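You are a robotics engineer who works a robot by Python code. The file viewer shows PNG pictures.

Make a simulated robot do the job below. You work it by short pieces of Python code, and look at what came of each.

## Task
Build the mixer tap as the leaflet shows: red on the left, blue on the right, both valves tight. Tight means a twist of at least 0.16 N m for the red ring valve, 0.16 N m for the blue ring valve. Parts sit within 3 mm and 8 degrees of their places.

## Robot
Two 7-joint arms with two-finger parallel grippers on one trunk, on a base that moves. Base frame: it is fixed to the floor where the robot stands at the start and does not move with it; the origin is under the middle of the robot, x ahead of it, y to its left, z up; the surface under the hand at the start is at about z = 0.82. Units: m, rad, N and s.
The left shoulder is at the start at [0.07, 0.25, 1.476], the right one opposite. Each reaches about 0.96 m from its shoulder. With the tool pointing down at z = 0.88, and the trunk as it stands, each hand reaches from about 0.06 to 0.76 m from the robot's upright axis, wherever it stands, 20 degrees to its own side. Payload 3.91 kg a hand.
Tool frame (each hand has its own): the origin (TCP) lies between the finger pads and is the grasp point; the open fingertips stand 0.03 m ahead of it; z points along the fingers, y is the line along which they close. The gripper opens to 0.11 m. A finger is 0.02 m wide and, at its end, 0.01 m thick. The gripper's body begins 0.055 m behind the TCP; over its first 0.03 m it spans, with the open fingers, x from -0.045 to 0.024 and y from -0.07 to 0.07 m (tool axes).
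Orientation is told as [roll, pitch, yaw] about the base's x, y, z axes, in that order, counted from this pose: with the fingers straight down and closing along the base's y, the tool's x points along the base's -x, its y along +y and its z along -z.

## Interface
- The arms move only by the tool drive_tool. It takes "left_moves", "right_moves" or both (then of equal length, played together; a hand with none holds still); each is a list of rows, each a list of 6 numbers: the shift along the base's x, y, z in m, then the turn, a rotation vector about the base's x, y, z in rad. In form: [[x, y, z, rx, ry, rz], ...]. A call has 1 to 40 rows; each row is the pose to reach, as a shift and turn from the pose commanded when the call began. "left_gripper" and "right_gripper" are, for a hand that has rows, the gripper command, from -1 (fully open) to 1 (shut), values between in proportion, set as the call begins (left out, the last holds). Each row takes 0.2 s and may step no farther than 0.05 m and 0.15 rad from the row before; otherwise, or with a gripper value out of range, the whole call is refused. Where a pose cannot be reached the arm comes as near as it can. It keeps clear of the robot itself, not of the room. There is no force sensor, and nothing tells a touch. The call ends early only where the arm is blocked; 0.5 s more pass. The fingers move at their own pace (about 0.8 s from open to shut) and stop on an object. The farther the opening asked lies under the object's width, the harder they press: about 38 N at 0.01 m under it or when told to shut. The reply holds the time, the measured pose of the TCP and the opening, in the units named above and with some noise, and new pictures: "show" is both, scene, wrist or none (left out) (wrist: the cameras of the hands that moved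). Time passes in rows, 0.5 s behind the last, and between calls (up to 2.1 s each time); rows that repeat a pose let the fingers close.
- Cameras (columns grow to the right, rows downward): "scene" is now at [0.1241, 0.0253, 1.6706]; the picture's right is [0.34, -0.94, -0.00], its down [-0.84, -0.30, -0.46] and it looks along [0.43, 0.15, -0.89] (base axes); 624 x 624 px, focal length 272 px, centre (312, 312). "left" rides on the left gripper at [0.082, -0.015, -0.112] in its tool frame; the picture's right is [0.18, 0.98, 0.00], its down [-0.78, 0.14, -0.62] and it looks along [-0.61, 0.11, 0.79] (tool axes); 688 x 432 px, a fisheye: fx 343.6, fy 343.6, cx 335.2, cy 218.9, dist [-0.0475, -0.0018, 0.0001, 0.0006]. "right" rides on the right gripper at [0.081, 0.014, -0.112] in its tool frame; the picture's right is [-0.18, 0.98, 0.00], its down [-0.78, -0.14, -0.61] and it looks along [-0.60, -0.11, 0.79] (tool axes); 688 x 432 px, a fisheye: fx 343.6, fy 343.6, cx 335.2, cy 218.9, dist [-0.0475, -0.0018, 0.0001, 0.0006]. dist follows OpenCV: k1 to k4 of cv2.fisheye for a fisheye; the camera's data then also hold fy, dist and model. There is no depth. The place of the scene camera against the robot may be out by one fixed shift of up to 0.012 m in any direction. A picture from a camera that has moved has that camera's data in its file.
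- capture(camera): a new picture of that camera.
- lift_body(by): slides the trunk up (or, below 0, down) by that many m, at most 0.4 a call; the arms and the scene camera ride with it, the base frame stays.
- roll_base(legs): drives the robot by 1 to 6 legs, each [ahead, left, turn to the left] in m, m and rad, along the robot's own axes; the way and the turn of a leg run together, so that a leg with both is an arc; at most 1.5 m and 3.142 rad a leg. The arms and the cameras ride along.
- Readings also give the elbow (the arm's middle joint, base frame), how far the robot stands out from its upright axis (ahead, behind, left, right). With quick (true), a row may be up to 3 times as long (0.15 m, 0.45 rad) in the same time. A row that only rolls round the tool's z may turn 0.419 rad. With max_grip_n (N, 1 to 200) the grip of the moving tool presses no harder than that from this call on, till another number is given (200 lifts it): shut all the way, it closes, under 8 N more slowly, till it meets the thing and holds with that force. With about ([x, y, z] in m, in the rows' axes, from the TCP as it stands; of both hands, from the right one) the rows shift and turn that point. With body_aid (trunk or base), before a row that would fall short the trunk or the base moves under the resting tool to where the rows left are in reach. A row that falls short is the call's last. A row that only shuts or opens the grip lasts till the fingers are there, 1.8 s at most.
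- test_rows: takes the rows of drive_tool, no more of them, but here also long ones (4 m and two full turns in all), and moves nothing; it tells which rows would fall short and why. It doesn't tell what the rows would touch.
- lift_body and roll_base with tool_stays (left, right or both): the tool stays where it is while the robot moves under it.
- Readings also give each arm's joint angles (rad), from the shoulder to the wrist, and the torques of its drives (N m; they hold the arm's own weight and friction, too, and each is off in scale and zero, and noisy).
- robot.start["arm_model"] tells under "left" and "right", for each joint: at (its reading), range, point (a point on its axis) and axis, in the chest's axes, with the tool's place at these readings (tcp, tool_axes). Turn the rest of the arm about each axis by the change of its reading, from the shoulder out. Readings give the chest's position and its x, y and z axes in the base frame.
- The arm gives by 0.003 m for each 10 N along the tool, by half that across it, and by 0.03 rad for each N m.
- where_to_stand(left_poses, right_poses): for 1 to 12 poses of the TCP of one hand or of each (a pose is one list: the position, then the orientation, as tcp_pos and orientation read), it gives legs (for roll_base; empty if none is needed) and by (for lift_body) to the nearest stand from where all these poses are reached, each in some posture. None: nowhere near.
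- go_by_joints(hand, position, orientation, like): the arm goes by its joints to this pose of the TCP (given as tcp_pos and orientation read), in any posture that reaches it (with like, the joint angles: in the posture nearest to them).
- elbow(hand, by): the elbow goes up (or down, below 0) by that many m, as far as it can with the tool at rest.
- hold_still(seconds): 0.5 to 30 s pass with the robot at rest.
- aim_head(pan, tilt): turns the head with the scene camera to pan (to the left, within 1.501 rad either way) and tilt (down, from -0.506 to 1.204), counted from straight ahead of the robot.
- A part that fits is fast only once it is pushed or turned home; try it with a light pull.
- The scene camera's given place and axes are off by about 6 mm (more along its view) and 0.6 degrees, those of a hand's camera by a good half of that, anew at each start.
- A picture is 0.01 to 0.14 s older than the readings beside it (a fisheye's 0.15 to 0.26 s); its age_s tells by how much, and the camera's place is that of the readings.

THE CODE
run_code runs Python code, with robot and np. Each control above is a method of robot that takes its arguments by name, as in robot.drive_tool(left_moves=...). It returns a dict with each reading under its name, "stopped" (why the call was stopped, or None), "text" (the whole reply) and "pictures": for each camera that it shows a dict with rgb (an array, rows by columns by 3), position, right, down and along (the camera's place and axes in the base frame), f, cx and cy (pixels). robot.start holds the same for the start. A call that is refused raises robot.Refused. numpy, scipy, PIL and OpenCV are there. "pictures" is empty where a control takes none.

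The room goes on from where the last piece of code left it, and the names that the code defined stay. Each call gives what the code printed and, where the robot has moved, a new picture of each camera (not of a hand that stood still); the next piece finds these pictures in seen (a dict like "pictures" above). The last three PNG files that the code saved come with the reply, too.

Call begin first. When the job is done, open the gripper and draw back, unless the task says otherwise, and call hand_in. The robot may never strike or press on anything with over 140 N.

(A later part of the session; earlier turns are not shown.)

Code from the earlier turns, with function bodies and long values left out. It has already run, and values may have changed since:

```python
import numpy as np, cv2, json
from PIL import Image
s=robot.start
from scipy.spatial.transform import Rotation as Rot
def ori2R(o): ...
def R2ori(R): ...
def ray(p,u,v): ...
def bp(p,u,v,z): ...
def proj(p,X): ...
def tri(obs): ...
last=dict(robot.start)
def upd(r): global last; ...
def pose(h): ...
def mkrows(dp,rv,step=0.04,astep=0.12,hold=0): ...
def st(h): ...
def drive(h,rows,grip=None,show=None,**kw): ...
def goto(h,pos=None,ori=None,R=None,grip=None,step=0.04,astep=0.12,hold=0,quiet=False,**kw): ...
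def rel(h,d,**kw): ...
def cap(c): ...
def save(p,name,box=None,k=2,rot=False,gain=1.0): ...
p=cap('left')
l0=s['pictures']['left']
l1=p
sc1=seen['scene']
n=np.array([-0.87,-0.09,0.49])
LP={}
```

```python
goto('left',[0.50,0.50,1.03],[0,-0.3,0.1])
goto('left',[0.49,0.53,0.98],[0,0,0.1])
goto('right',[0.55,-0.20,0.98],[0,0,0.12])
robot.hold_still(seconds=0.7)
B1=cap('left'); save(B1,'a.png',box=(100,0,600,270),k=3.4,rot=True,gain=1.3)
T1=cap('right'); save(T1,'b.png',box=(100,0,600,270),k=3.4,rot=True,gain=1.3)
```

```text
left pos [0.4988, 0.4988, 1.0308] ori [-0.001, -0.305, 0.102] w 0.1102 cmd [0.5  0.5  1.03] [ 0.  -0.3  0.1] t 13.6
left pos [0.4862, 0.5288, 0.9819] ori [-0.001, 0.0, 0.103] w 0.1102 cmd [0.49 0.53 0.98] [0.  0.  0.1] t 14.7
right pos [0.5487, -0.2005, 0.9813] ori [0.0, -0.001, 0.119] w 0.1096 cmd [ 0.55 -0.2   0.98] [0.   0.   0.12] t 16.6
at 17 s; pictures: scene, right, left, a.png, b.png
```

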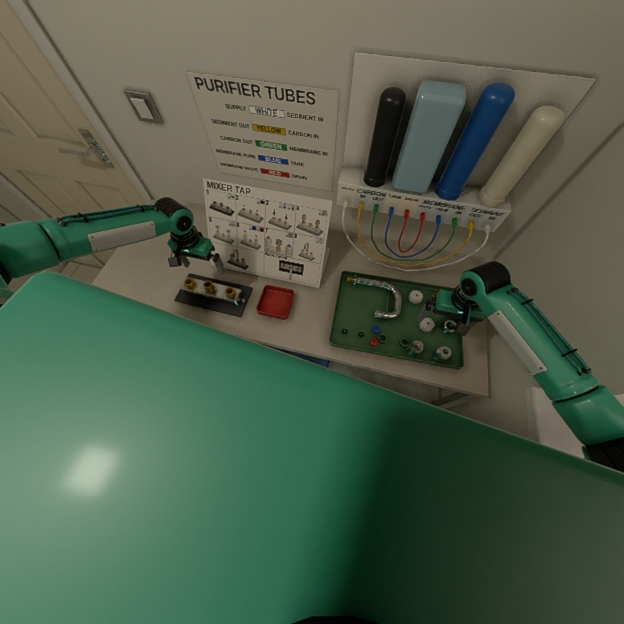

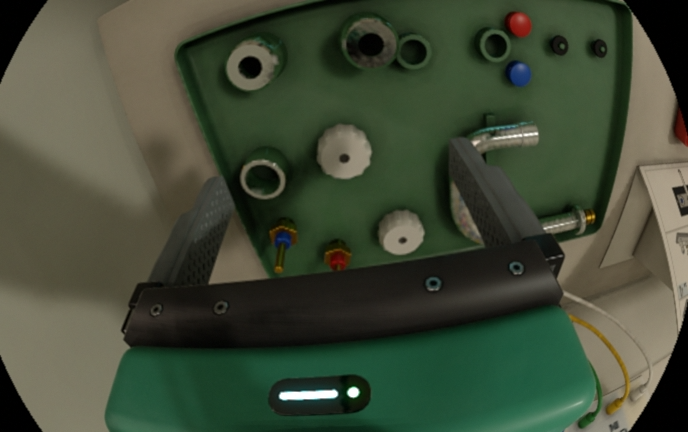

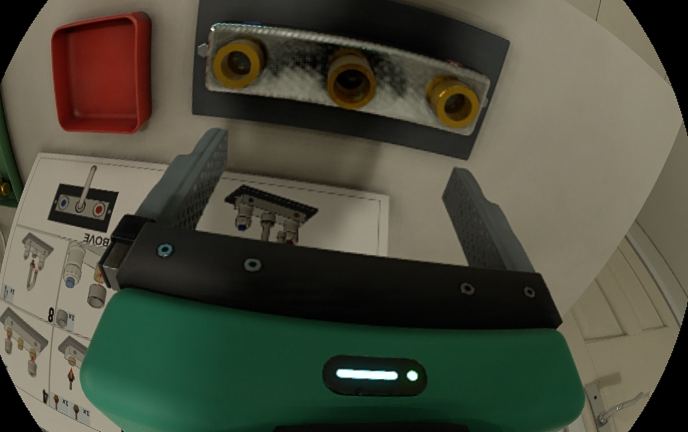

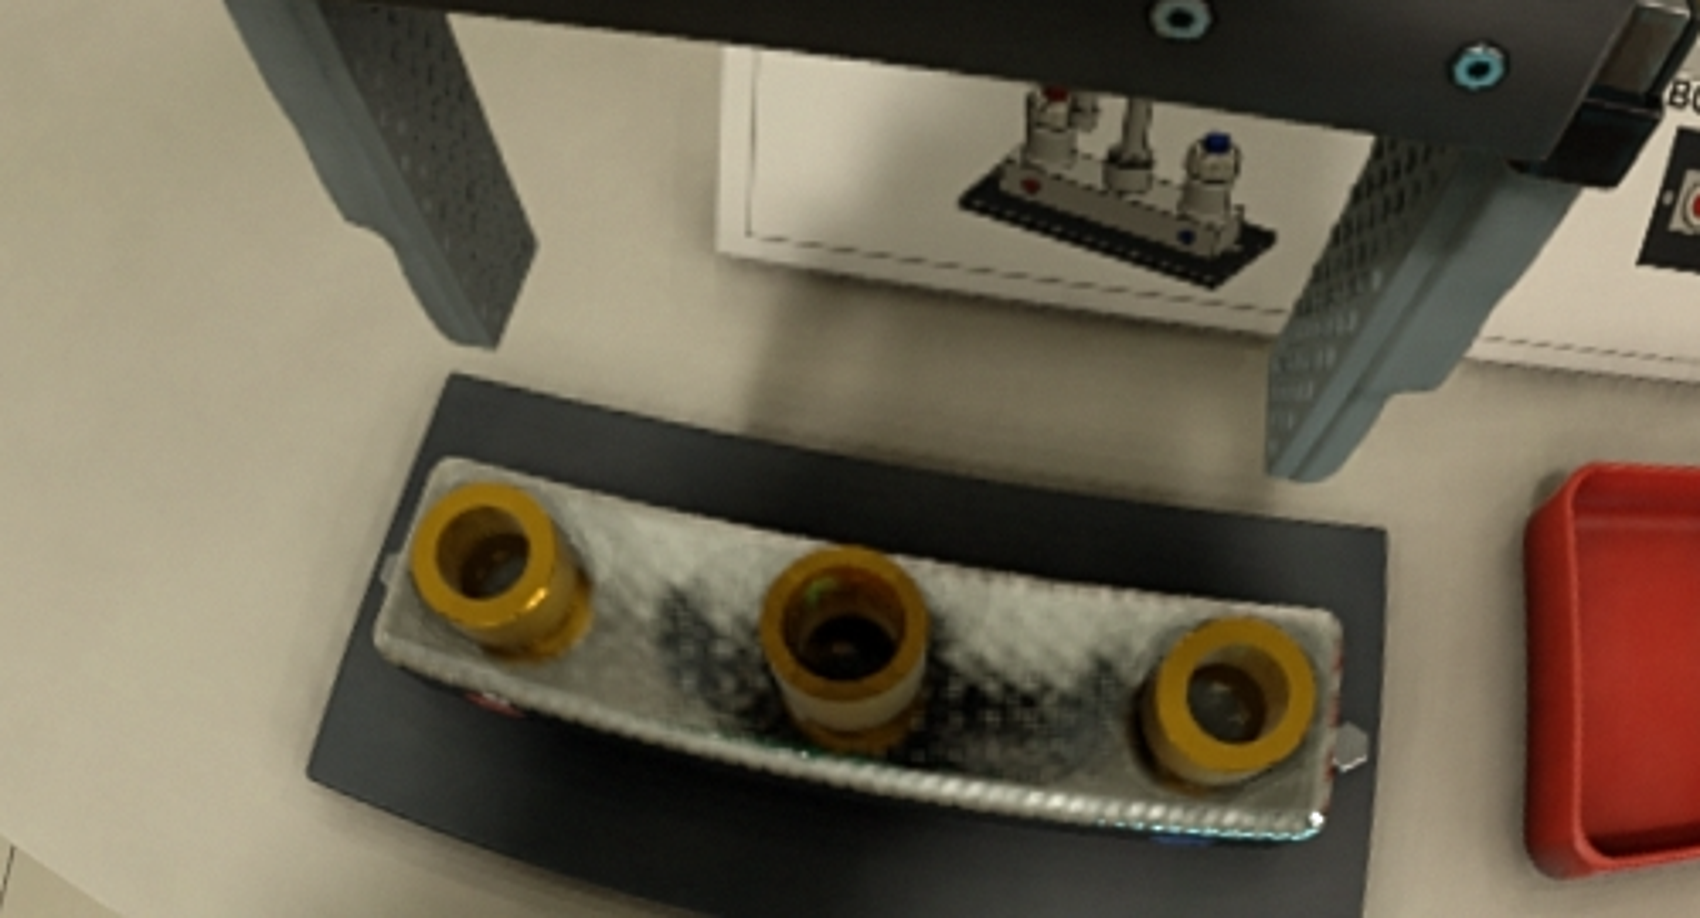

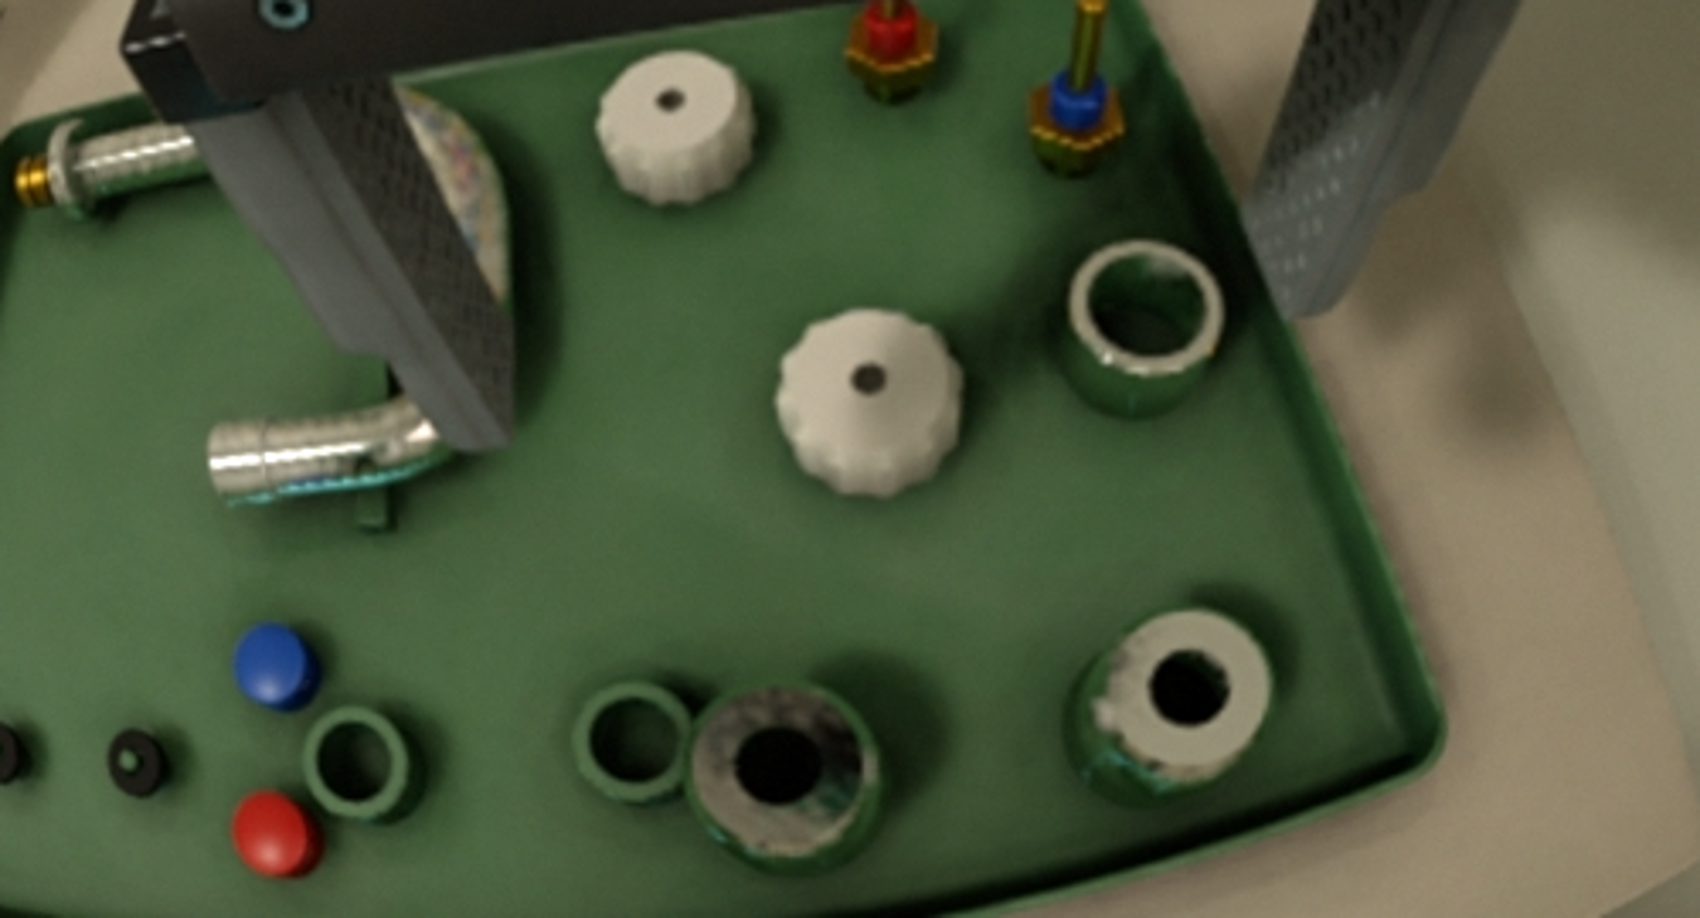

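```python
import time
t0=time.time()
A=[]
for i in range(12):
    r=upd(robot.hold_still(seconds=0.5))
    A.append(r['left_tcp_pos']+r['left_orientation']+r['right_tcp_pos']+r['left_joint torques']+r['robot x, y, heading'])
A=np.array(A); print(A[:,:9]); print(A.mean(0)); print(A.std(0)); print(time.time()-t0)
r=robot.capture(camera='left'); print(r.keys()); print(r['text'])
```

```text
[[ 0.4878  0.53    0.9812  0.001   0.      0.103   0.5492 -0.2027  0.9818]
 [ 0.4877  0.53    0.9812  0.001   0.      0.103   0.5492 -0.2027  0.9818]
 [ 0.4877  0.5301  0.9812  0.001   0.      0.103   0.5492 -0.2026  0.9818]
 [ 0.4877  0.53    0.9812  0.001   0.      0.103   0.5492 -0.2026  0.9818]
 [ 0.4877  0.53    0.9812  0.001   0.      0.103   0.5492 -0.2026  0.9818]
 [ 0.4877  0.53    0.9812  0.001   0.      0.103   0.5492 -0.2026  0.9818]
 [ 0.4877  0.53    0.9812  0.001   0.      0.103   0.5492 -0.2026  0.9818]
 [ 0.4877  0.53    0.9812  0.001   0.      0.103   0.5492 -0.2026  0.9818]
 [ 0.4877  0.53    0.9812  0.001   0.      0.103   0.5492 -0.2026  0.9818]
 [ 0.4877  0.53    0.9812  0.001   0.      0.103   0.5492 -0.2026  0.9818]
 [ 0.4877  0.53    0.9812  0.001   0.      0.103   0.5492 -0.2026  0.9818]
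 [ 0.4877  0.53    0.9812  0.001   0.      0.103   0.5492 -0.2026  0.9818]]
[ 0.4877  0.53    0.9812  0.001   0.      0.103   0.5492 -0.2026  0.9818 15.4658 17.3633  7.115   3.4167  0.0017  0.1742  0.1475 -0.0003 -0.001
  0.005 ]
[0.     0.     0.     0.     0.     0.     0.     0.     0.     0.0617 0.1863 0.0459 0.1056 0.0114 0.0119 0.0148 0.     0.     0.    ]
3.552626132965088
dict_keys(['stopped', 'text', 'taken', 'pictures'])
taken
at 23 s; pictures: scene
```

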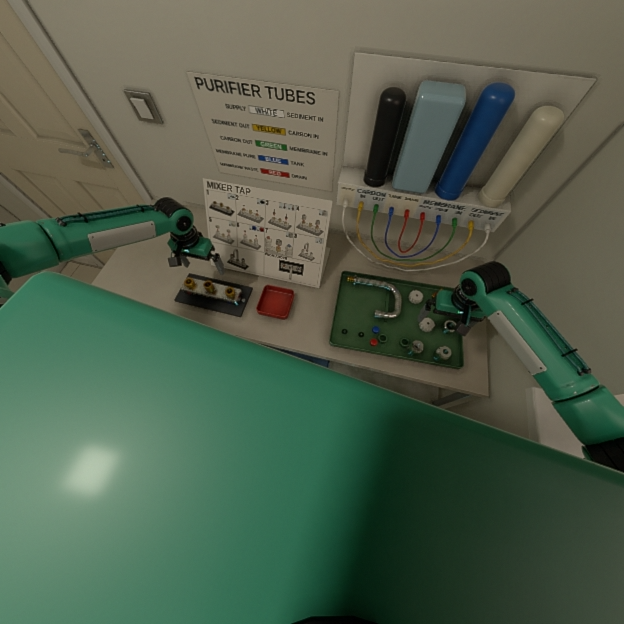

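```python
r0=s['pictures']['right']
for nme,a,b in [('vblue',(262,141),(279.5,270)),('handle1',(310,38),(344.5,158.5)),('handle2',(376,114),(402.5,240.5)),('collar',(246,68),(263,179.5))]:
    print(nme,tri([(r0,*a),(T1,*b)]))
for nme,a,z in [('cov1',(250,68),.86),('cov2',(371,45),.86),('red',(519,25),.835),('blue',(519,74),.835),('w1',(560,46),.83),('w2',(600,48),.83),('spout_in',(595,217),.84),('spout_out',(537,135),.84)]:
    print(nme,bp(T1,*a,z))
for a in [(238,66),(352,85),(457,106)]: print(bp(B1,*a,0.885))
P=lambda x,y,z,yaw=0.1:[x,y,z,0,0,yaw]
tray=[P(.74,-.28,.87),P(.75,-.22,.87),P(.53,-.28,.87),P(.49,0.03,.86),P(.70,0.0,.87)]
body=[P(.465,.61,.91),P(.475,.45,.91),P(.465,.61,1.02),P(.475,.45,1.02)]
print(robot.where_to_stand(right_poses=tray+body)['text'])
print(robot.where_to_stand(left_poses=tray+body)['text'])
```

```text
vblue (array([ 0.6818, -0.2613,  0.8894]), [array([ 1. , -0.2]), array([-1.1,  0.1])])
handle1 (array([ 0.5964, -0.1987,  0.8518]), [array([-0.1,  0.2]), array([ 0.1, -0.2])])
handle2 (array([ 0.6905, -0.1467,  0.8482]), [array([ 0.4, -0. ]), array([-0.5, -0. ])])
collar (array([ 0.6123, -0.2687,  0.8503]), [array([0.4, 0. ]), array([-0.4, -0.1])])
cov1 [ 0.5139 -0.2607  0.86  ]
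cov2 [ 0.5043 -0.1766  0.86  ]
red [ 0.4816 -0.0513  0.835 ]
blue [ 0.5255 -0.0475  0.835 ]
w1 [ 0.4932 -0.0018  0.83  ]
w2 [0.484 0.052 0.83 ]
spout_in [0.6825 0.1061 0.84  ]
spout_out [ 0.5803 -0.0206  0.84  ]
[0.4646 0.4622 0.885 ]
[0.4599 0.5341 0.885 ]
[0.4506 0.6037 0.885 ]
legs: [[0.075, 0.075, 0.0], [0.0, 0.0, 1.047]]
by: -0.2
legs: [[0.075, -0.075, 0.0], [0.0, 0.0, -0.524]]
by: -0.2
at 23 s; pictures: scene
```

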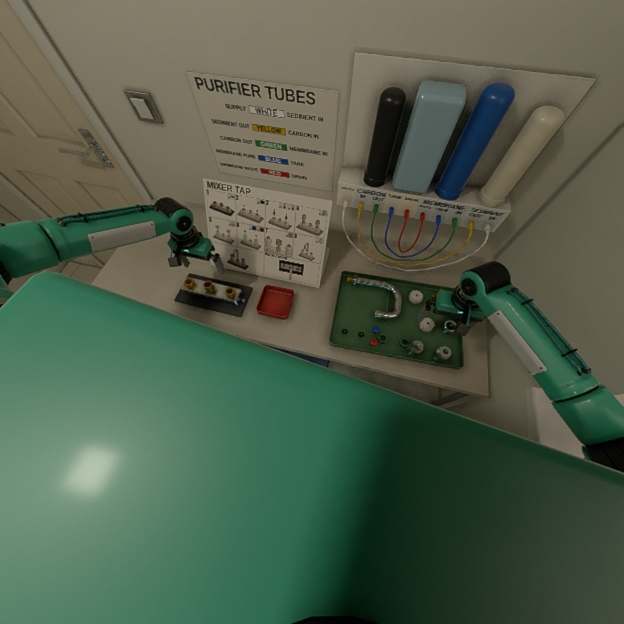

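```python
from scipy.optimize import least_squares
AM=robot.start['arm_model']
def fk(h,q):
    m=AM[h]; R=np.eye(3); t=np.zeros(3); pts=[]
    for i in range(7):
        a=np.array(m['axis'][i]);a/=np.linalg.norm(a);p=np.array(m['point'][i])
        pts.append(R@p+t)
        Q=Rot.from_rotvec(a*(q[i]-m['at'][i])).as_matrix()
        t=R@(p-Q@p)+t; R=R@Q
    return R@np.array(m['tcp'])+t, R@np.array(m['tool_axes']).T, np.array(pts)
def ik(h,p,R,q0=None,mar=0.1):
    rg=np.array(AM[h]['range']); q0=np.array(AM[h]['at']) if q0 is None else q0
    def f(q):
        a,b,_=fk(h,q); return np.r_[a-p,0.2*Rot.from_matrix(b@R.T).as_rotvec(),0.0005*(q-q0)]
    o=least_squares(f,np.clip(q0,rg[:,0]+mar+.01,rg[:,1]-mar-.01),bounds=(rg[:,0]+mar,rg[:,1]-mar),max_nfev=60)
    return o.x,np.linalg.norm(o.fun[:6])
a,b,pts=fk('left',last['left_joint angles']); print(a+last['chest position'],last['left_tcp_pos'],R2ori(b))
pts_=dict(vb=(.68,-.262,.87),cov=(.51,-.26,.87),w2=(.484,.05,.86),sp=(.68,0.03,.86),hot=(.45,.605,.90),cold=(.465,.46,.90),hotup=(.45,.605,1.02))
def evalstand(h,bx,by,hd,dz):
    Q=Rot.from_euler('z',hd).as_matrix(); print(h,bx,by,hd,dz)
    for k,p in pts_.items():
        q,e=ik(h,Q.T@(np.array(p)-[bx,by,1.475+dz]),Q.T@ori2R([0,0,0.1]))
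        print('   ',k,np.round(q,2),round(e,4))
evalstand('right',0,0.30,0.1,-0.15)
evalstand('right',0,0.25,0.35,-0.2)
evalstand('left',0.04,-0.05,0.0,-0.2)
```

```text
[0.4861 0.5301 0.9872] [0.4877, 0.53, 0.9812] [ 0.0009 -0.0093  0.1022]
right 0 0.3 0.1 -0.15
    vb [ 0.73  0.8  -0.56  0.82  0.95 -1.43 -0.22] 0.0
    cov [ 0.05  1.13 -0.28  1.5   1.14 -1.34  0.06] 0.0
    w2 [ 0.36  0.84 -0.78  1.9   0.84 -1.55  0.75] 0.0
    sp [ 0.71  0.57 -0.76  1.23  0.84 -1.54  0.37] 0.0
    hot [ 1.05 -0.3  -1.57  1.06  1.06 -1.43  1.39] 0.0105
    cold [ 0.79  0.   -1.24  1.46  0.75 -1.72  1.26] 0.0
    hotup [ 1.29 -0.3  -1.57  1.18  1.3  -1.54  1.48] 0.0036
right 0 0.25 0.35 -0.2
    vb [ 0.14  1.08 -0.06  1.25  1.08 -1.51 -0.  ] 0.0
    cov [ 0.52  1.75 -1.31  1.78  1.58 -0.78  0.3 ] 0.0
    w2 [ 0.23  1.13 -0.7   2.14  0.97 -1.46  1.06] 0.0
    sp [ 0.48  0.85 -0.54  1.55  0.94 -1.62  0.58] 0.0
    hot [ 0.97 -0.19 -1.23  1.14  0.84 -1.68  1.43] 0.0
    cold [ 0.76  0.12 -1.05  1.61  0.74 -1.87  1.39] 0.0
    hotup [ 1.19 -0.17 -1.24  1.25  1.08 -1.8   1.55] 0.0
left 0.04 -0.05 0.0 -0.2
    vb [ 1.2  -0.3  -1.57  0.68  1.26 -1.29  1.12] 0.0231
    cov [ 0.93 -0.2  -1.38  1.24  0.87 -1.64  1.46] 0.0
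    w2 [ 0.69  0.53 -1.16  1.95  0.85 -1.72  1.3 ] 0.0
    sp [ 0.95  0.3  -1.16  1.28  0.95 -1.58  0.96] 0.0
    hot [ 0.68  1.56 -1.17  1.6   1.55 -1.08  0.14] 0.0
    cold [ 0.65  1.46 -1.1   1.9   1.33 -1.19  0.56] 0.0
    hotup [ 0.74  1.69 -1.    1.7   1.62 -1.31  0.14] 0.0
at 23 s; pictures: none, as the robot has not moved
```

```python
r=upd(robot.aim_head(pan=1.3,tilt=1.0)); save(r['pictures']['scene'],'a.png',k=1.5,gain=1.2)
r=upd(robot.aim_head(pan=-1.2,tilt=1.0)); save(r['pictures']['scene'],'b.png',k=1.5,gain=1.2)
r=upd(robot.aim_head(pan=0.3,tilt=0.9))
```

```text
at 30 s; pictures: scene, a.png, b.png
```

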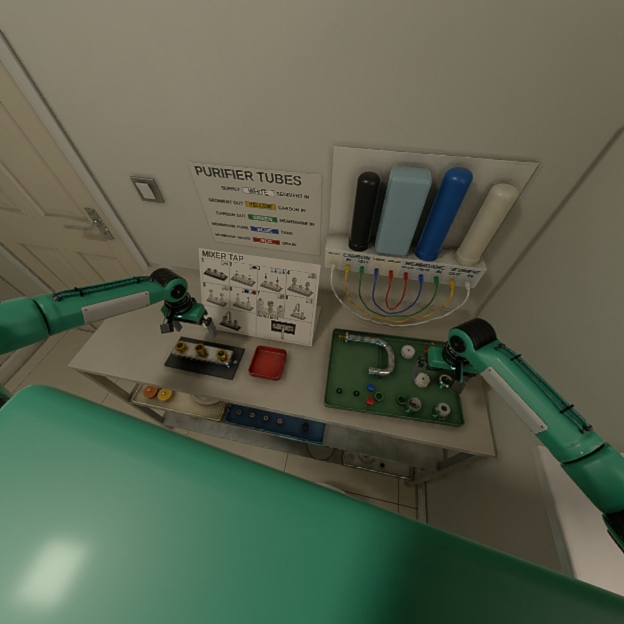

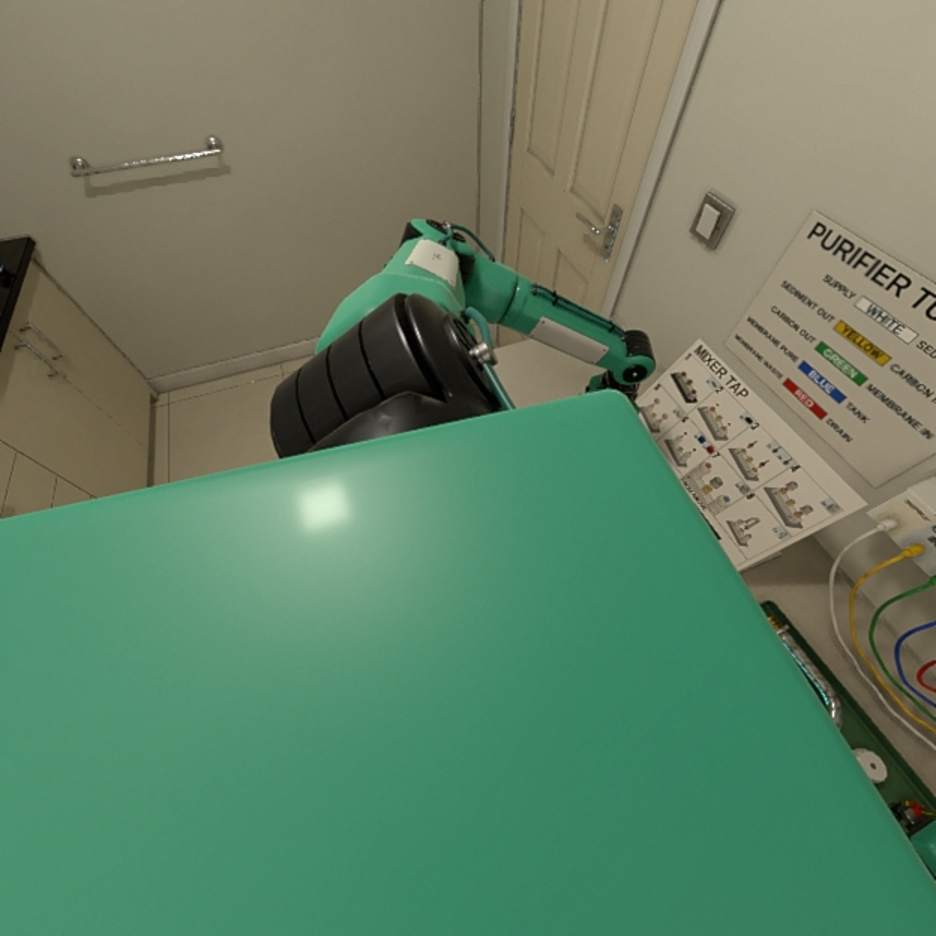

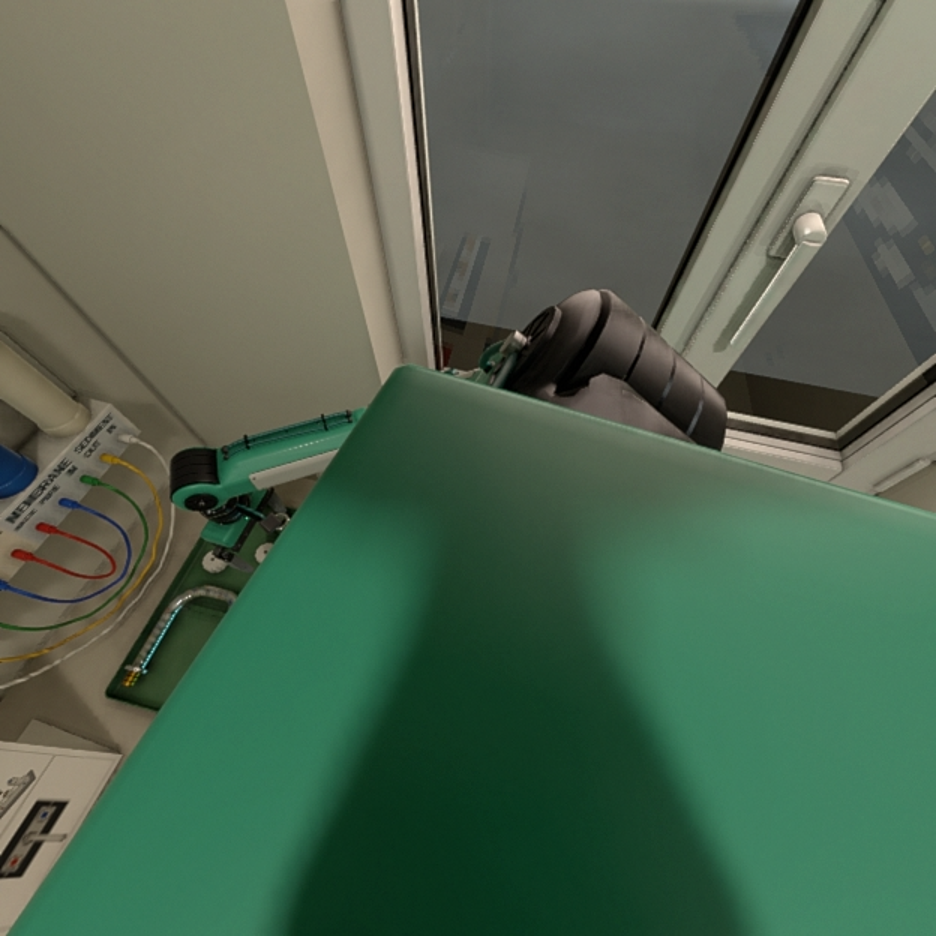

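```python
evalstand('right',-0.02,0.32,0.35,-0.2)
evalstand('right',0.0,0.36,0.25,-0.2)
evalstand('right',-0.02,0.30,0.45,-0.18)
```

```text
right -0.02 0.32 0.35 -0.2
    vb [ 0.31  1.13 -0.22  0.98  1.16 -1.44 -0.2 ] 0.0
    cov [-0.36  0.78  0.71  1.57  0.83 -1.74 -0.24] 0.0
    w2 [ 0.34  1.36 -0.89  2.08  1.11 -1.22  0.97] 0.0
    sp [ 0.46  0.92 -0.49  1.45  1.   -1.57  0.44] 0.0
    hot [ 0.97  0.01 -1.27  1.37  0.93 -1.69  1.47] 0.0
    cold [ 0.69  0.26 -0.97  1.75  0.74 -1.91  1.32] 0.0
    hotup [ 1.09 -0.02 -1.14  1.47  1.01 -1.91  1.53] 0.0
right 0.0 0.36 0.25 -0.2
    vb [ 0.53  1.06 -0.36  0.87  1.09 -1.46 -0.3 ] 0.0
    cov [-0.29  0.86  0.57  1.5   0.88 -1.69 -0.27] 0.0
    w2 [ 0.33  1.32 -0.85  2.06  1.1  -1.26  0.86] 0.0
    sp [ 0.52  0.87 -0.53  1.43  0.97 -1.59  0.36] 0.0
    hot [ 0.84 -0.05 -1.18  1.45  0.78 -1.81  1.4 ] 0.0
    cold [ 0.69  0.26 -1.03  1.81  0.76 -1.91  1.31] 0.0
    hotup [ 1.09 -0.03 -1.2   1.55  1.05 -1.91  1.56] 0.0
right -0.02 0.3 0.45 -0.18
    vb [-0.03  1.1   0.15  1.05  1.1  -1.44 -0.18] 0.0
    cov [ 0.73  1.8  -1.65  1.61  1.79 -0.67  0.04] 0.0
    w2 [ 0.35  1.45 -1.03  2.1   1.08 -1.07  1.09] 0.0
    sp [ 0.28  0.99 -0.37  1.5   1.02 -1.51  0.49] 0.0
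    hot [ 0.85  0.04 -1.11  1.37  0.77 -1.75  1.43] 0.0
    cold [ 0.6   0.29 -0.87  1.76  0.67 -1.91  1.31] 0.0
    hotup [ 1.03  0.05 -1.09  1.49  0.96 -1.91  1.55] 0.0
at 30 s; pictures: none, as the robot has not moved
```

```python
goto('left',[0.42,0.45,1.22],[0,0,0.1])
goto('right',[0.45,-0.22,1.22],[0,0,0.0])
r=upd(robot.roll_base(legs=[[-0.01,0.32,0],[0,0,0.3]])); print(r['text'])
```

```text
left pos [0.4171, 0.4488, 1.2215] ori [0.002, -0.001, 0.103] w 0.1102 cmd [0.42 0.45 1.22] [0.  0.  0.1] t 31.6
STOPPED stopped in row 7 (right hand): the arm was blocked; the commanded pose is now the measured one
clock: 33.4
left_tcp_pos: [0.4191, 0.4485, 1.2192]
left_orientation: [0.001, 0.0, 0.103]
left_gripper_width: 0.1102
left_joint angles: [0.679, 1.506, -0.834, 2.154, 1.44, -1.466, 0.735]
left_joint torques: [11.06, 15.34, 7.15, 2.27, 0.11, 0.24, 0.12]
left_elbow: [0.1017, 0.6467, 1.4557]
right_tcp_pos: [0.4735, -0.2145, 1.1592]
right_orientation: [0.002, -0.009, 0.036]
right_gripper_width: 0.1096
right_joint angles: [0.714, 0.77, -0.892, 2.098, 1.056, -1.841, 1.009]
right_joint torques: [14.44, 8.71, 7.3, 3.9, 0.35, 0.06, -0.21]
right_elbow: [0.2741, -0.5158, 1.256]
right joints allow a turn ab
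right pos [0.4735, -0.2145, 1.1592] ori [0.002, -0.009, 0.036] w 0.1096 cmd [ 0.4735 -0.2145  1.1592] [ 0.002 -0.009  0.036] t 33.4
clock: 36.6
left_tcp_pos: [0.259, 0.8703, 1.2204]
left_orientation: [0.0, -0.001, 0.401]
left_gripper_width: 0.1102
left_joint angles: [0.679, 1.508, -0.834, 2.154, 1.442, -1.466, 0.735]
left_joint torques: [11.28, 15.55, 7.06, 1.73, 0.11, 0.23, 0.1]
left_elbow: [-0.099, 0.9698, 1.4518]
right_tcp_pos: [0.5052, 0.2544, 1.1598]
right_orientation: [0.003, -0.008, 0.337]
right_gripper_width: 0.1096
right_joint angles: [0.716, 0.77, -0.892, 2.098, 1.056, -1.841, 1.009]
right_joint torques: [12.92, 8.47, 6.45, 4.04, 0.15, -0.03, -0.34]
right_elbow: [0.4026, -0.0934, 1.2578]
trunk travel left (down, up): [-0.911, 0.029]
robot x, y, heading: [-0.0118, 0.3227, 0.301]
stands out: [0.527, 0.29, 0.723, 0.6]
chest position: [-0.0066, 0.3223, 1.4749]
chest axes: [[0.9557, 0.2943, -0.0031], [-0.2943, 0.9557, -0.0003], [0.0028, 0.0012, 1.0]]
head pan, tilt: [0.3, 0.901]
at 37 s; pictures: scene, right, left
```

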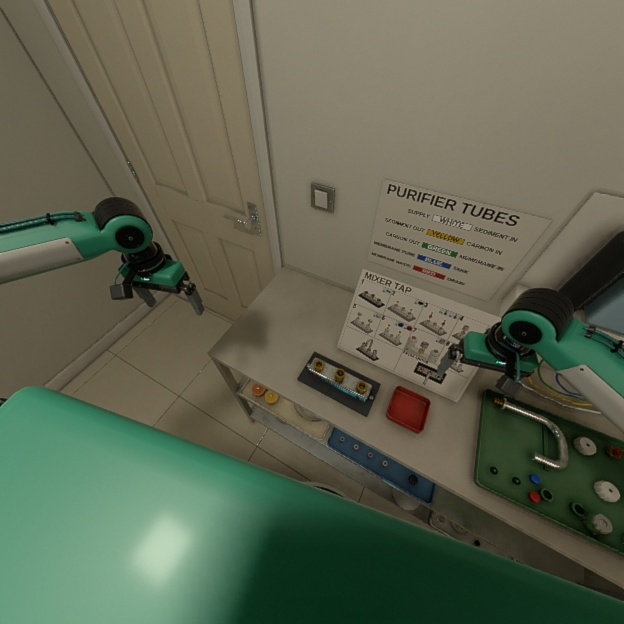

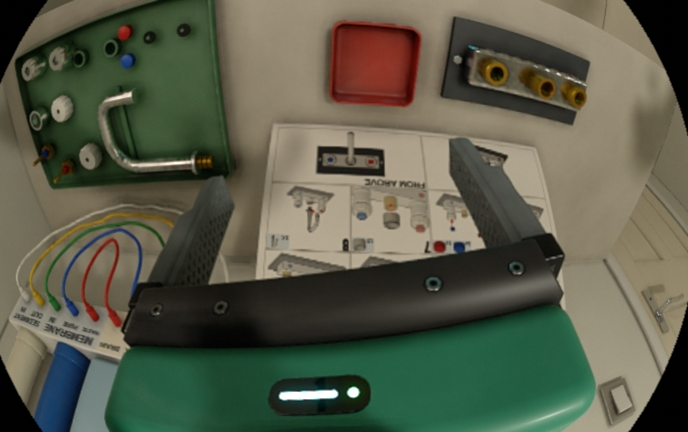

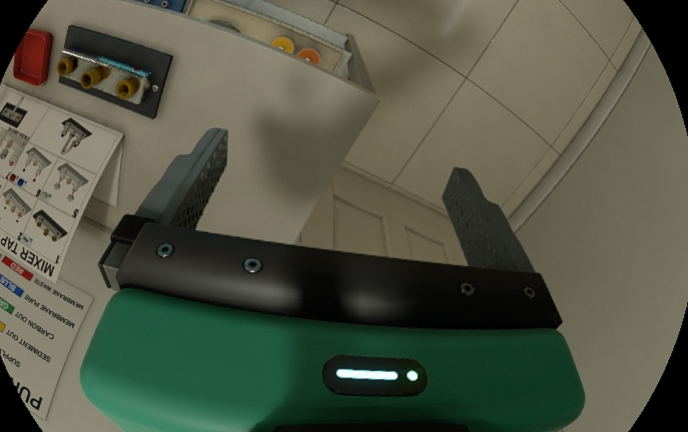

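```python
r=upd(robot.aim_head(pan=-1.45,tilt=0.6)); W=r['pictures']['scene']; save(W,'a.png',k=1.6,gain=1.2)
r=upd(robot.aim_head(pan=-0.2,tilt=0.85))
r=upd(robot.lift_body(by=-0.16)); r=upd(robot.hold_still(seconds=1)); print(r['text'])
cmd={h:pose(h) for h in('left','right')}
```

```text
clock: 44.2
left_tcp_pos: [0.2581, 0.8704, 1.0613]
left_orientation: [0.0, 0.001, 0.399]
left_gripper_width: 0.1102
left_joint angles: [0.688, 1.506, -0.843, 2.154, 1.442, -1.466, 0.737]
left_joint torques: [11.38, 14.96, 7.4, 1.85, -0.02, 0.18, 0.14]
left_elbow: [-0.0984, 0.9685, 1.2936]
right_tcp_pos: [0.5051, 0.2547, 1.0007]
right_orientation: [0.002, -0.009, 0.335]
right_gripper_width: 0.1096
right_joint angles: [0.717, 0.77, -0.894, 2.098, 1.056, -1.84, 1.011]
right_joint torques: [12.68, 8.75, 7.17, 4.18, 0.3, 0.13, -0.34]
right_elbow: [0.4036, -0.0936, 1.0973]
trunk travel left (down, up): [-0.751, 0.189]
robot x, y, heading: [-0.0117, 0.3228, 0.301]
stands out: [0.526, 0.29, 0.724, 0.6]
chest position: [-0.0073, 0.3226, 1.3145]
chest axes: [[0.9559, 0.2935, -0.0027], [-0.2936, 0.9559, -0.0008], [0.0024, 0.0015, 1.0]]
head pan, tilt: [-0.201, 0.85]
at 44 s; pictures: scene, right, left, a.png
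```

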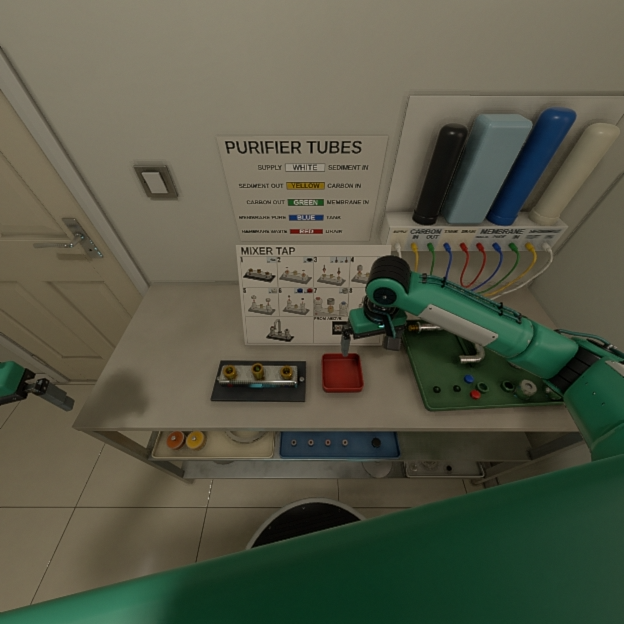

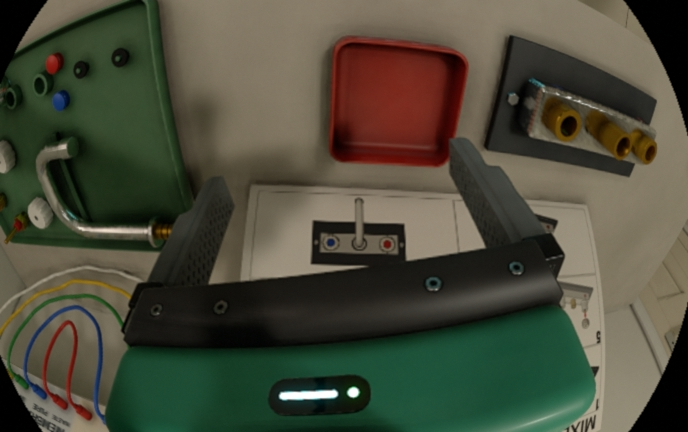

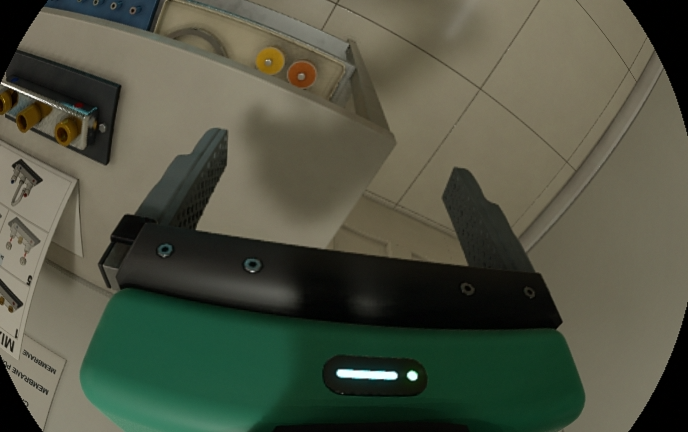

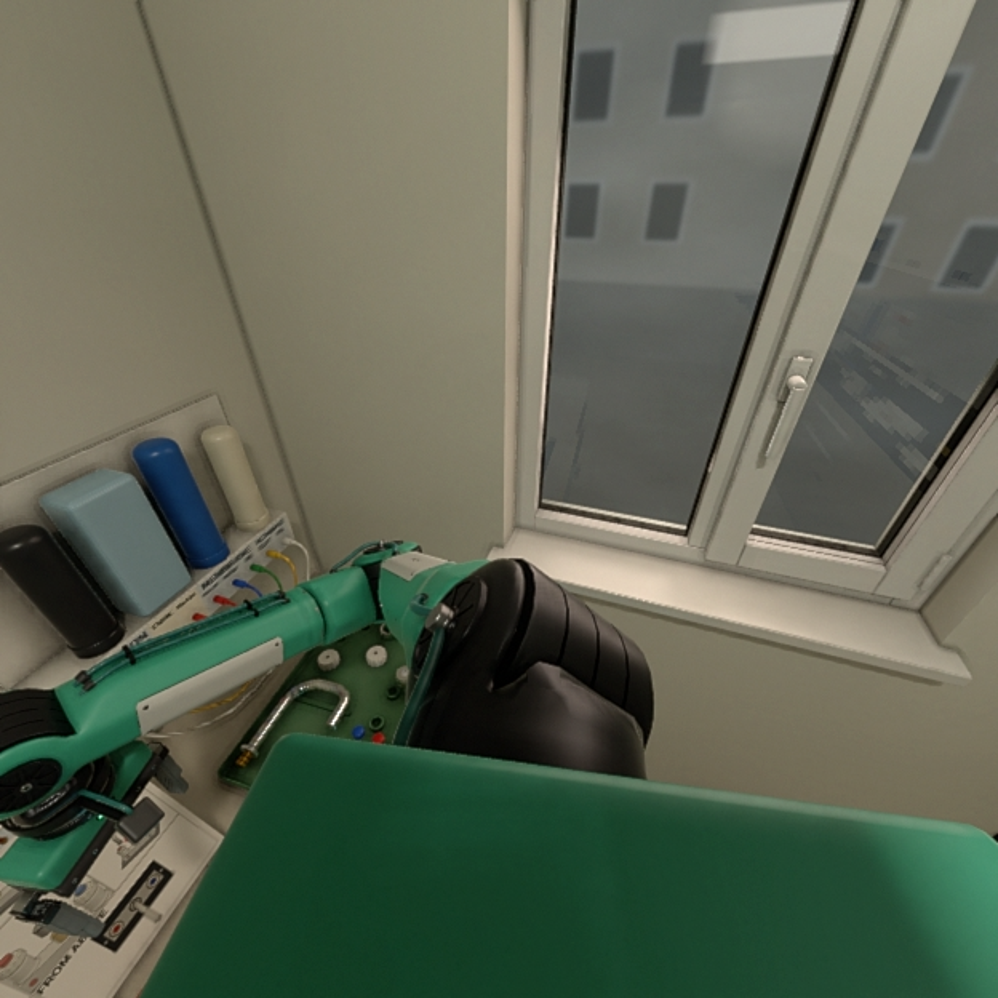

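```python
def look(h,wait=0.8):
    upd(robot.hold_still(seconds=wait))
    p=cap(h); p=dict(p); p['tcp'],p['R']=pose(h); p['hand']=h; p['w']=last[h+'_gripper_width']; p['q']=last[h+'_joint angles']
    return p
def camtool(p):
    C=np.stack([p['right'],p['down'],p['along']],1)
    return p['R'].T@(p['position']-p['tcp']), p['R'].T@C
CAL=[]
goto('right',[0.47,0.40,1.0],[0,0,0.1])
for pos,o in [((.46,.53,.97),(0,0,.1)),((.46,.53,1.02),(0,0,-.6)),((.46,.53,.97),(0,0,-1.2)),((.47,.47,.95),(0,0,.1)),((.46,.60,.95),(0,0,.1)),((.46,.53,.97),(0,0,.8)),((.46,.53,.97),(0,0,1.6)),((.46,.53,1.0),(0,0,2.3))]:
    r=goto('right',pos,o)
    if r['stopped']: break
    p=look('right'); CAL.append(p); print(p['tcp'],R2ori(p['R']),camtool(p)[0],p['q'],last['right_elbow'])
def sheet(ps,name,cols=3,k=1,box=(0,0,688,300)):
    ims=[cv2.resize((q['rgb'] if isinstance(q,dict) else q)[box[1]:box[3],box[0]:box[2]],None,fx=k,fy=k,interpolation=cv2.INTER_CUBIC) for q in ps]
    while len(ims)%cols: ims.append(ims[0]*0)
    Image.fromarray(np.vstack([np.hstack(ims[i:i+cols]) for i in range(0,len(ims),cols)])).save(name)
sheet(CAL,'a.png')
```

```text
right pos [0.4705, 0.4018, 0.9977] ori [-0.005, 0.001, 0.102] w 0.1096 cmd [0.47 0.4  1.  ] [0.  0.  0.1] t 45.4
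right pos [0.4593, 0.5298, 0.9707] ori [-0.003, 0.002, 0.101] w 0.1096 cmd [0.46 0.53 0.97] [0.  0.  0.1] t 46.7
[0.4593 0.5286 0.9702] [-0.001  0.003  0.102] [ 0.0811  0.0143 -0.1118] [1.028, 0.161, -1.325, 1.63, 1.037, -1.728, 1.553] [0.4731, 0.1601, 1.1141]
right pos [0.4611, 0.5306, 1.0189] ori [-0.005, 0.001, -0.601] w 0.1096 cmd [0.46 0.53 1.02] [ 0.   0.  -0.6] t 49.0
[0.4611 0.5306 1.0187] [-0.005  0.    -0.595] [ 0.0812  0.0133 -0.1123] [1.093, 0.155, -1.292, 1.665, 1.108, -1.792, 2.286] [0.4817, 0.1652, 1.1382]
right pos [0.4608, 0.53, 0.9703] ori [-0.003, -0.003, -1.204] w 0.1096 cmd [0.46 0.53 0.97] [ 0.   0.  -1.2] t 51.5
[0.4609 0.5297 0.9703] [-0.002 -0.001 -1.201] [ 0.0805  0.014  -0.1118] [0.97, 0.143, -1.258, 1.625, 0.976, -1.778, 2.82] [0.4593, 0.1642, 1.0947]
right pos [0.469, 0.4695, 0.9492] ori [0.001, 0.002, 0.105] w 0.1096 cmd [0.47 0.47 0.95] [0.  0.  0.1] t 54.8
[0.4692 0.4698 0.9492] [0.    0.002 0.102] [ 0.0801  0.0137 -0.1127] [1.089, 0.328, -1.454, 1.742, 1.115, -1.6, 1.578] [0.4902, 0.0964, 1.1381]
right pos [0.4593, 0.603, 0.9525] ori [-0.005, 0.002, 0.101] w 0.1096 cmd [0.46 0.6  0.95] [0.  0.  0.1] t 56.9
[0.4588 0.6016 0.9516] [0.    0.002 0.099] [ 0.0826  0.0131 -0.1121] [1.117, -0.003, -1.45, 1.382, 1.101, -1.593, 1.55] [0.4661, 0.229, 1.1451]
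right pos [0.4599, 0.5323, 0.9696] ori [-0.001, 0.0, 0.802] w 0.1096 cmd [0.46 0.53 0.97] [0.  0.  0.8] t 59.4
[0.46   0.5322 0.9697] [-0.002 -0.001  0.798] [ 0.081   0.013  -0.1115] [1.183, 0.18, -1.515, 1.621, 1.185, -1.573, 0.93] [0.4983, 0.1601, 1.1665]
right pos [0.4604, 0.5309, 0.9691] ori [0.001, 0.002, 1.606] w 0.1096 cmd [0.46 0.53 0.97] [0.  0.  1.6] t 62.0
[0.4605 0.5306 0.9692] [0.001 0.    1.602] [ 0.0811  0.0129 -0.1123] [1.25, 0.183, -1.592, 1.621, 1.25, -1.51, 0.148] [0.5047, 0.1592, 1.1881]
right pos [0.46, 0.5306, 1.0] ori [0.005, -0.002, 2.301] w 0.1096 cmd [0.46 0.53 1.  ] [0.  0.  2.3] t 64.4
[0.4603 0.5306 0.9998] [ 0.005 -0.001  2.299] [ 0.0811  0.016  -0.1119] [1.33, 0.185, -1.616, 1.648, 1.328, -1.501, -0.525] [0.513, 0.1605, 1.22]
at 65 s; pictures: scene, right
```

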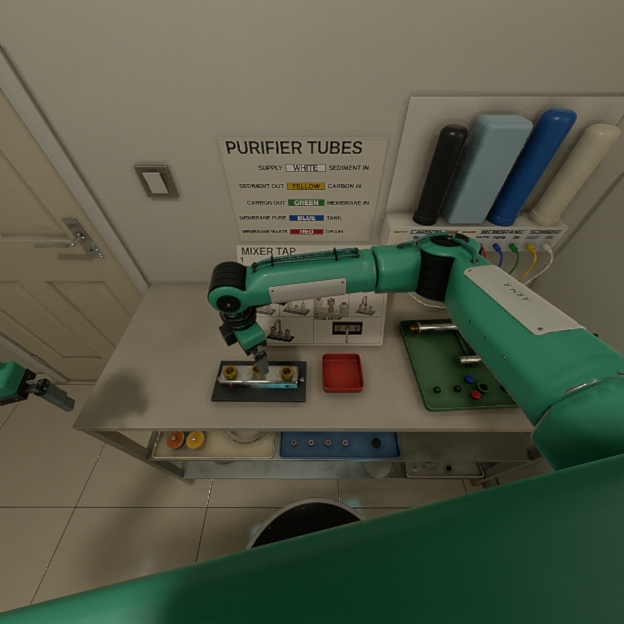

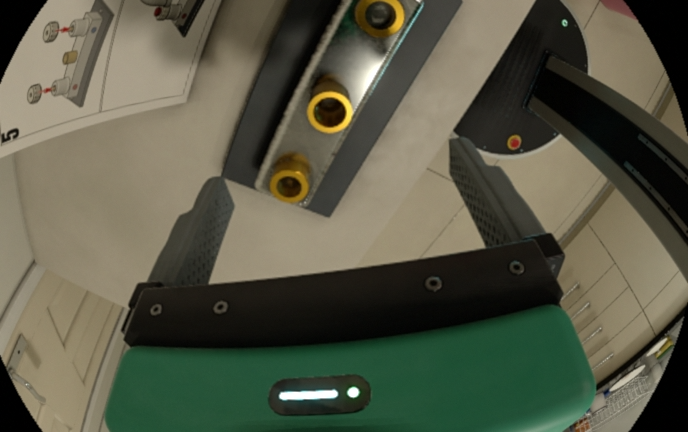

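View /workdir/runs/start0/a.png

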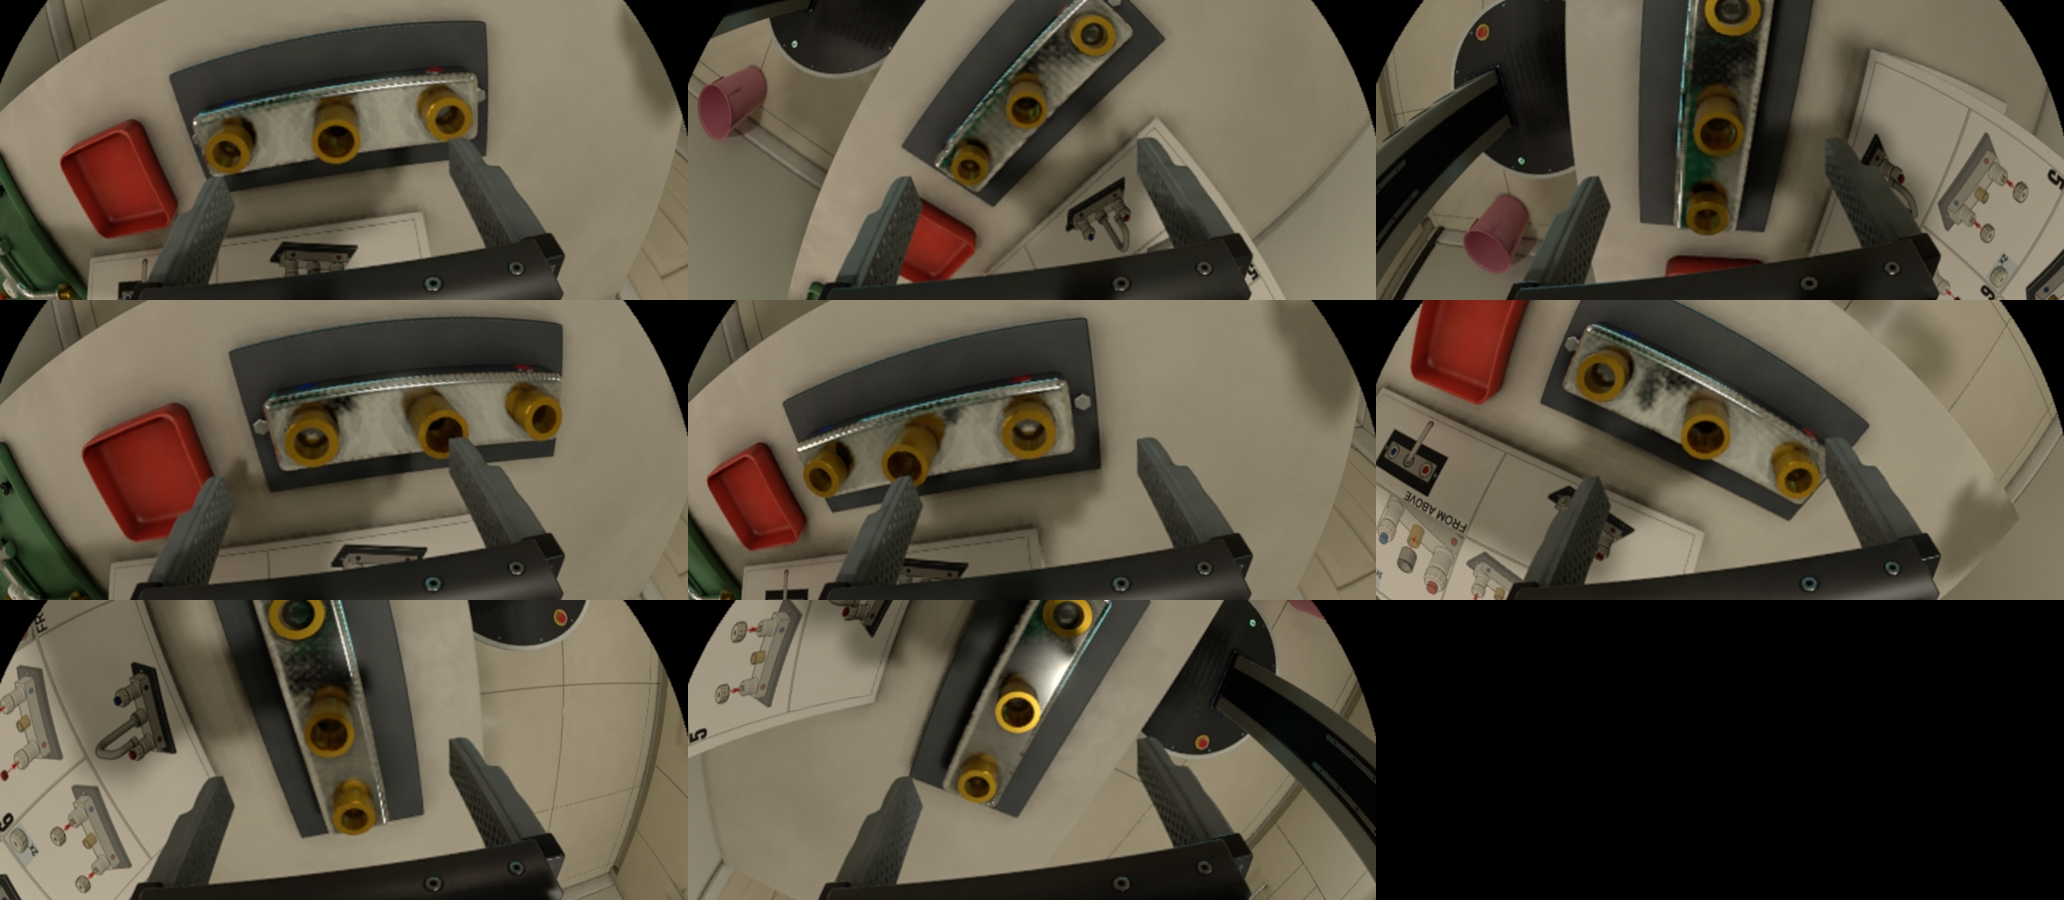

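```python
for pos,o in [((.46,.53,.98),(0,0,1.2)),((.45,.51,.97),(0.5,0,0.1)),((.45,.56,.97),(-0.4,0,.1)),((.42,.53,.97),(0,-0.5,.1)),((.47,.53,.98),(0,0.25,.1)),((.46,.53,1.04),(0,0,.1))]:
    r=goto('right',pos,o,quiet=True)
    if r['stopped']: break
    p=look('right'); CAL.append(p); print(p['tcp'],R2ori(p['R']),camtool(p)[0],p['q'],last['right_elbow'])
sheet(CAL[8:],'a.png',cols=2)
X=[]
for obs in [[(0,229,153),(3,312,140),(5,225,76),(2,331,217)],[(0,336,143),(1,337,110),(2,341,133),(5,330,138),(6,331,137),(7,329,112)],[(0,450,118),(4,341,134),(6,354,218),(7,289,186)]]:
    x,e=tri([(CAL[i],u,v) for i,u,v in obs]); print(x,e); X.append(x)
```

```text
[0.4595 0.5309 0.9785] [0.004 0.006 1.206] [ 0.0836  0.0137 -0.1122] [1.239, 0.185, -1.559, 1.634, 1.244, -1.545, 0.541] [0.5028, 0.1606, 1.1863]
[0.45   0.5112 0.969 ] [0.498 0.004 0.102] [ 0.0807  0.0141 -0.1122] [0.934, 0.426, -1.309, 1.874, 1.035, -1.204, 1.524] [0.4637, 0.0495, 1.0977]
[0.4503 0.5595 0.9698] [-0.4    0.005  0.103] [ 0.0811  0.0139 -0.1116] [1.272, -0.086, -1.646, 1.306, 1.314, -1.843, 1.616] [0.4745, 0.2635, 1.1961]
[0.4202 0.5304 0.97  ] [-0.002 -0.496  0.102] [ 0.0809  0.014  -0.1135] [1.346, 0.08, -1.848, 1.857, 0.824, -1.595, 2.079] [0.5069, 0.2041, 1.2218]
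[0.47   0.5308 0.9786] [-0.003  0.252  0.102] [ 0.081   0.0144 -0.1122] [1.278, 0.18, -1.571, 1.48, 1.534, -1.511, 1.489] [0.5059, 0.1665, 1.1968]
[0.4592 0.5312 1.0398] [ 0.003 -0.001  0.104] [ 0.0798  0.0128 -0.1122] [1.396, 0.194, -1.592, 1.686, 1.389, -1.534, 1.693] [0.5226, 0.1598, 1.2504]
[0.4712 0.4553 0.88  ] [array([-0.3, -0.9]), array([0.2, 0.3]), array([-0.2,  0.4]), array([0.2, 0.1])]
[0.4638 0.5293 0.8965] [array([ 1.2, -0.8]), array([2.1, 0.9]), array([0.5, 1.7]), array([ 0.2, -0.5]), array([ 1.4, -2.8]), array([-0.2,  1.5])]
[0.4572 0.6035 0.8808] [array([0.8, 0.6]), array([0.5, 2. ]), array([ 2.7, -1.7]), array([-0.7, -0.4])]
at 81 s; pictures: scene, right, a.png
```

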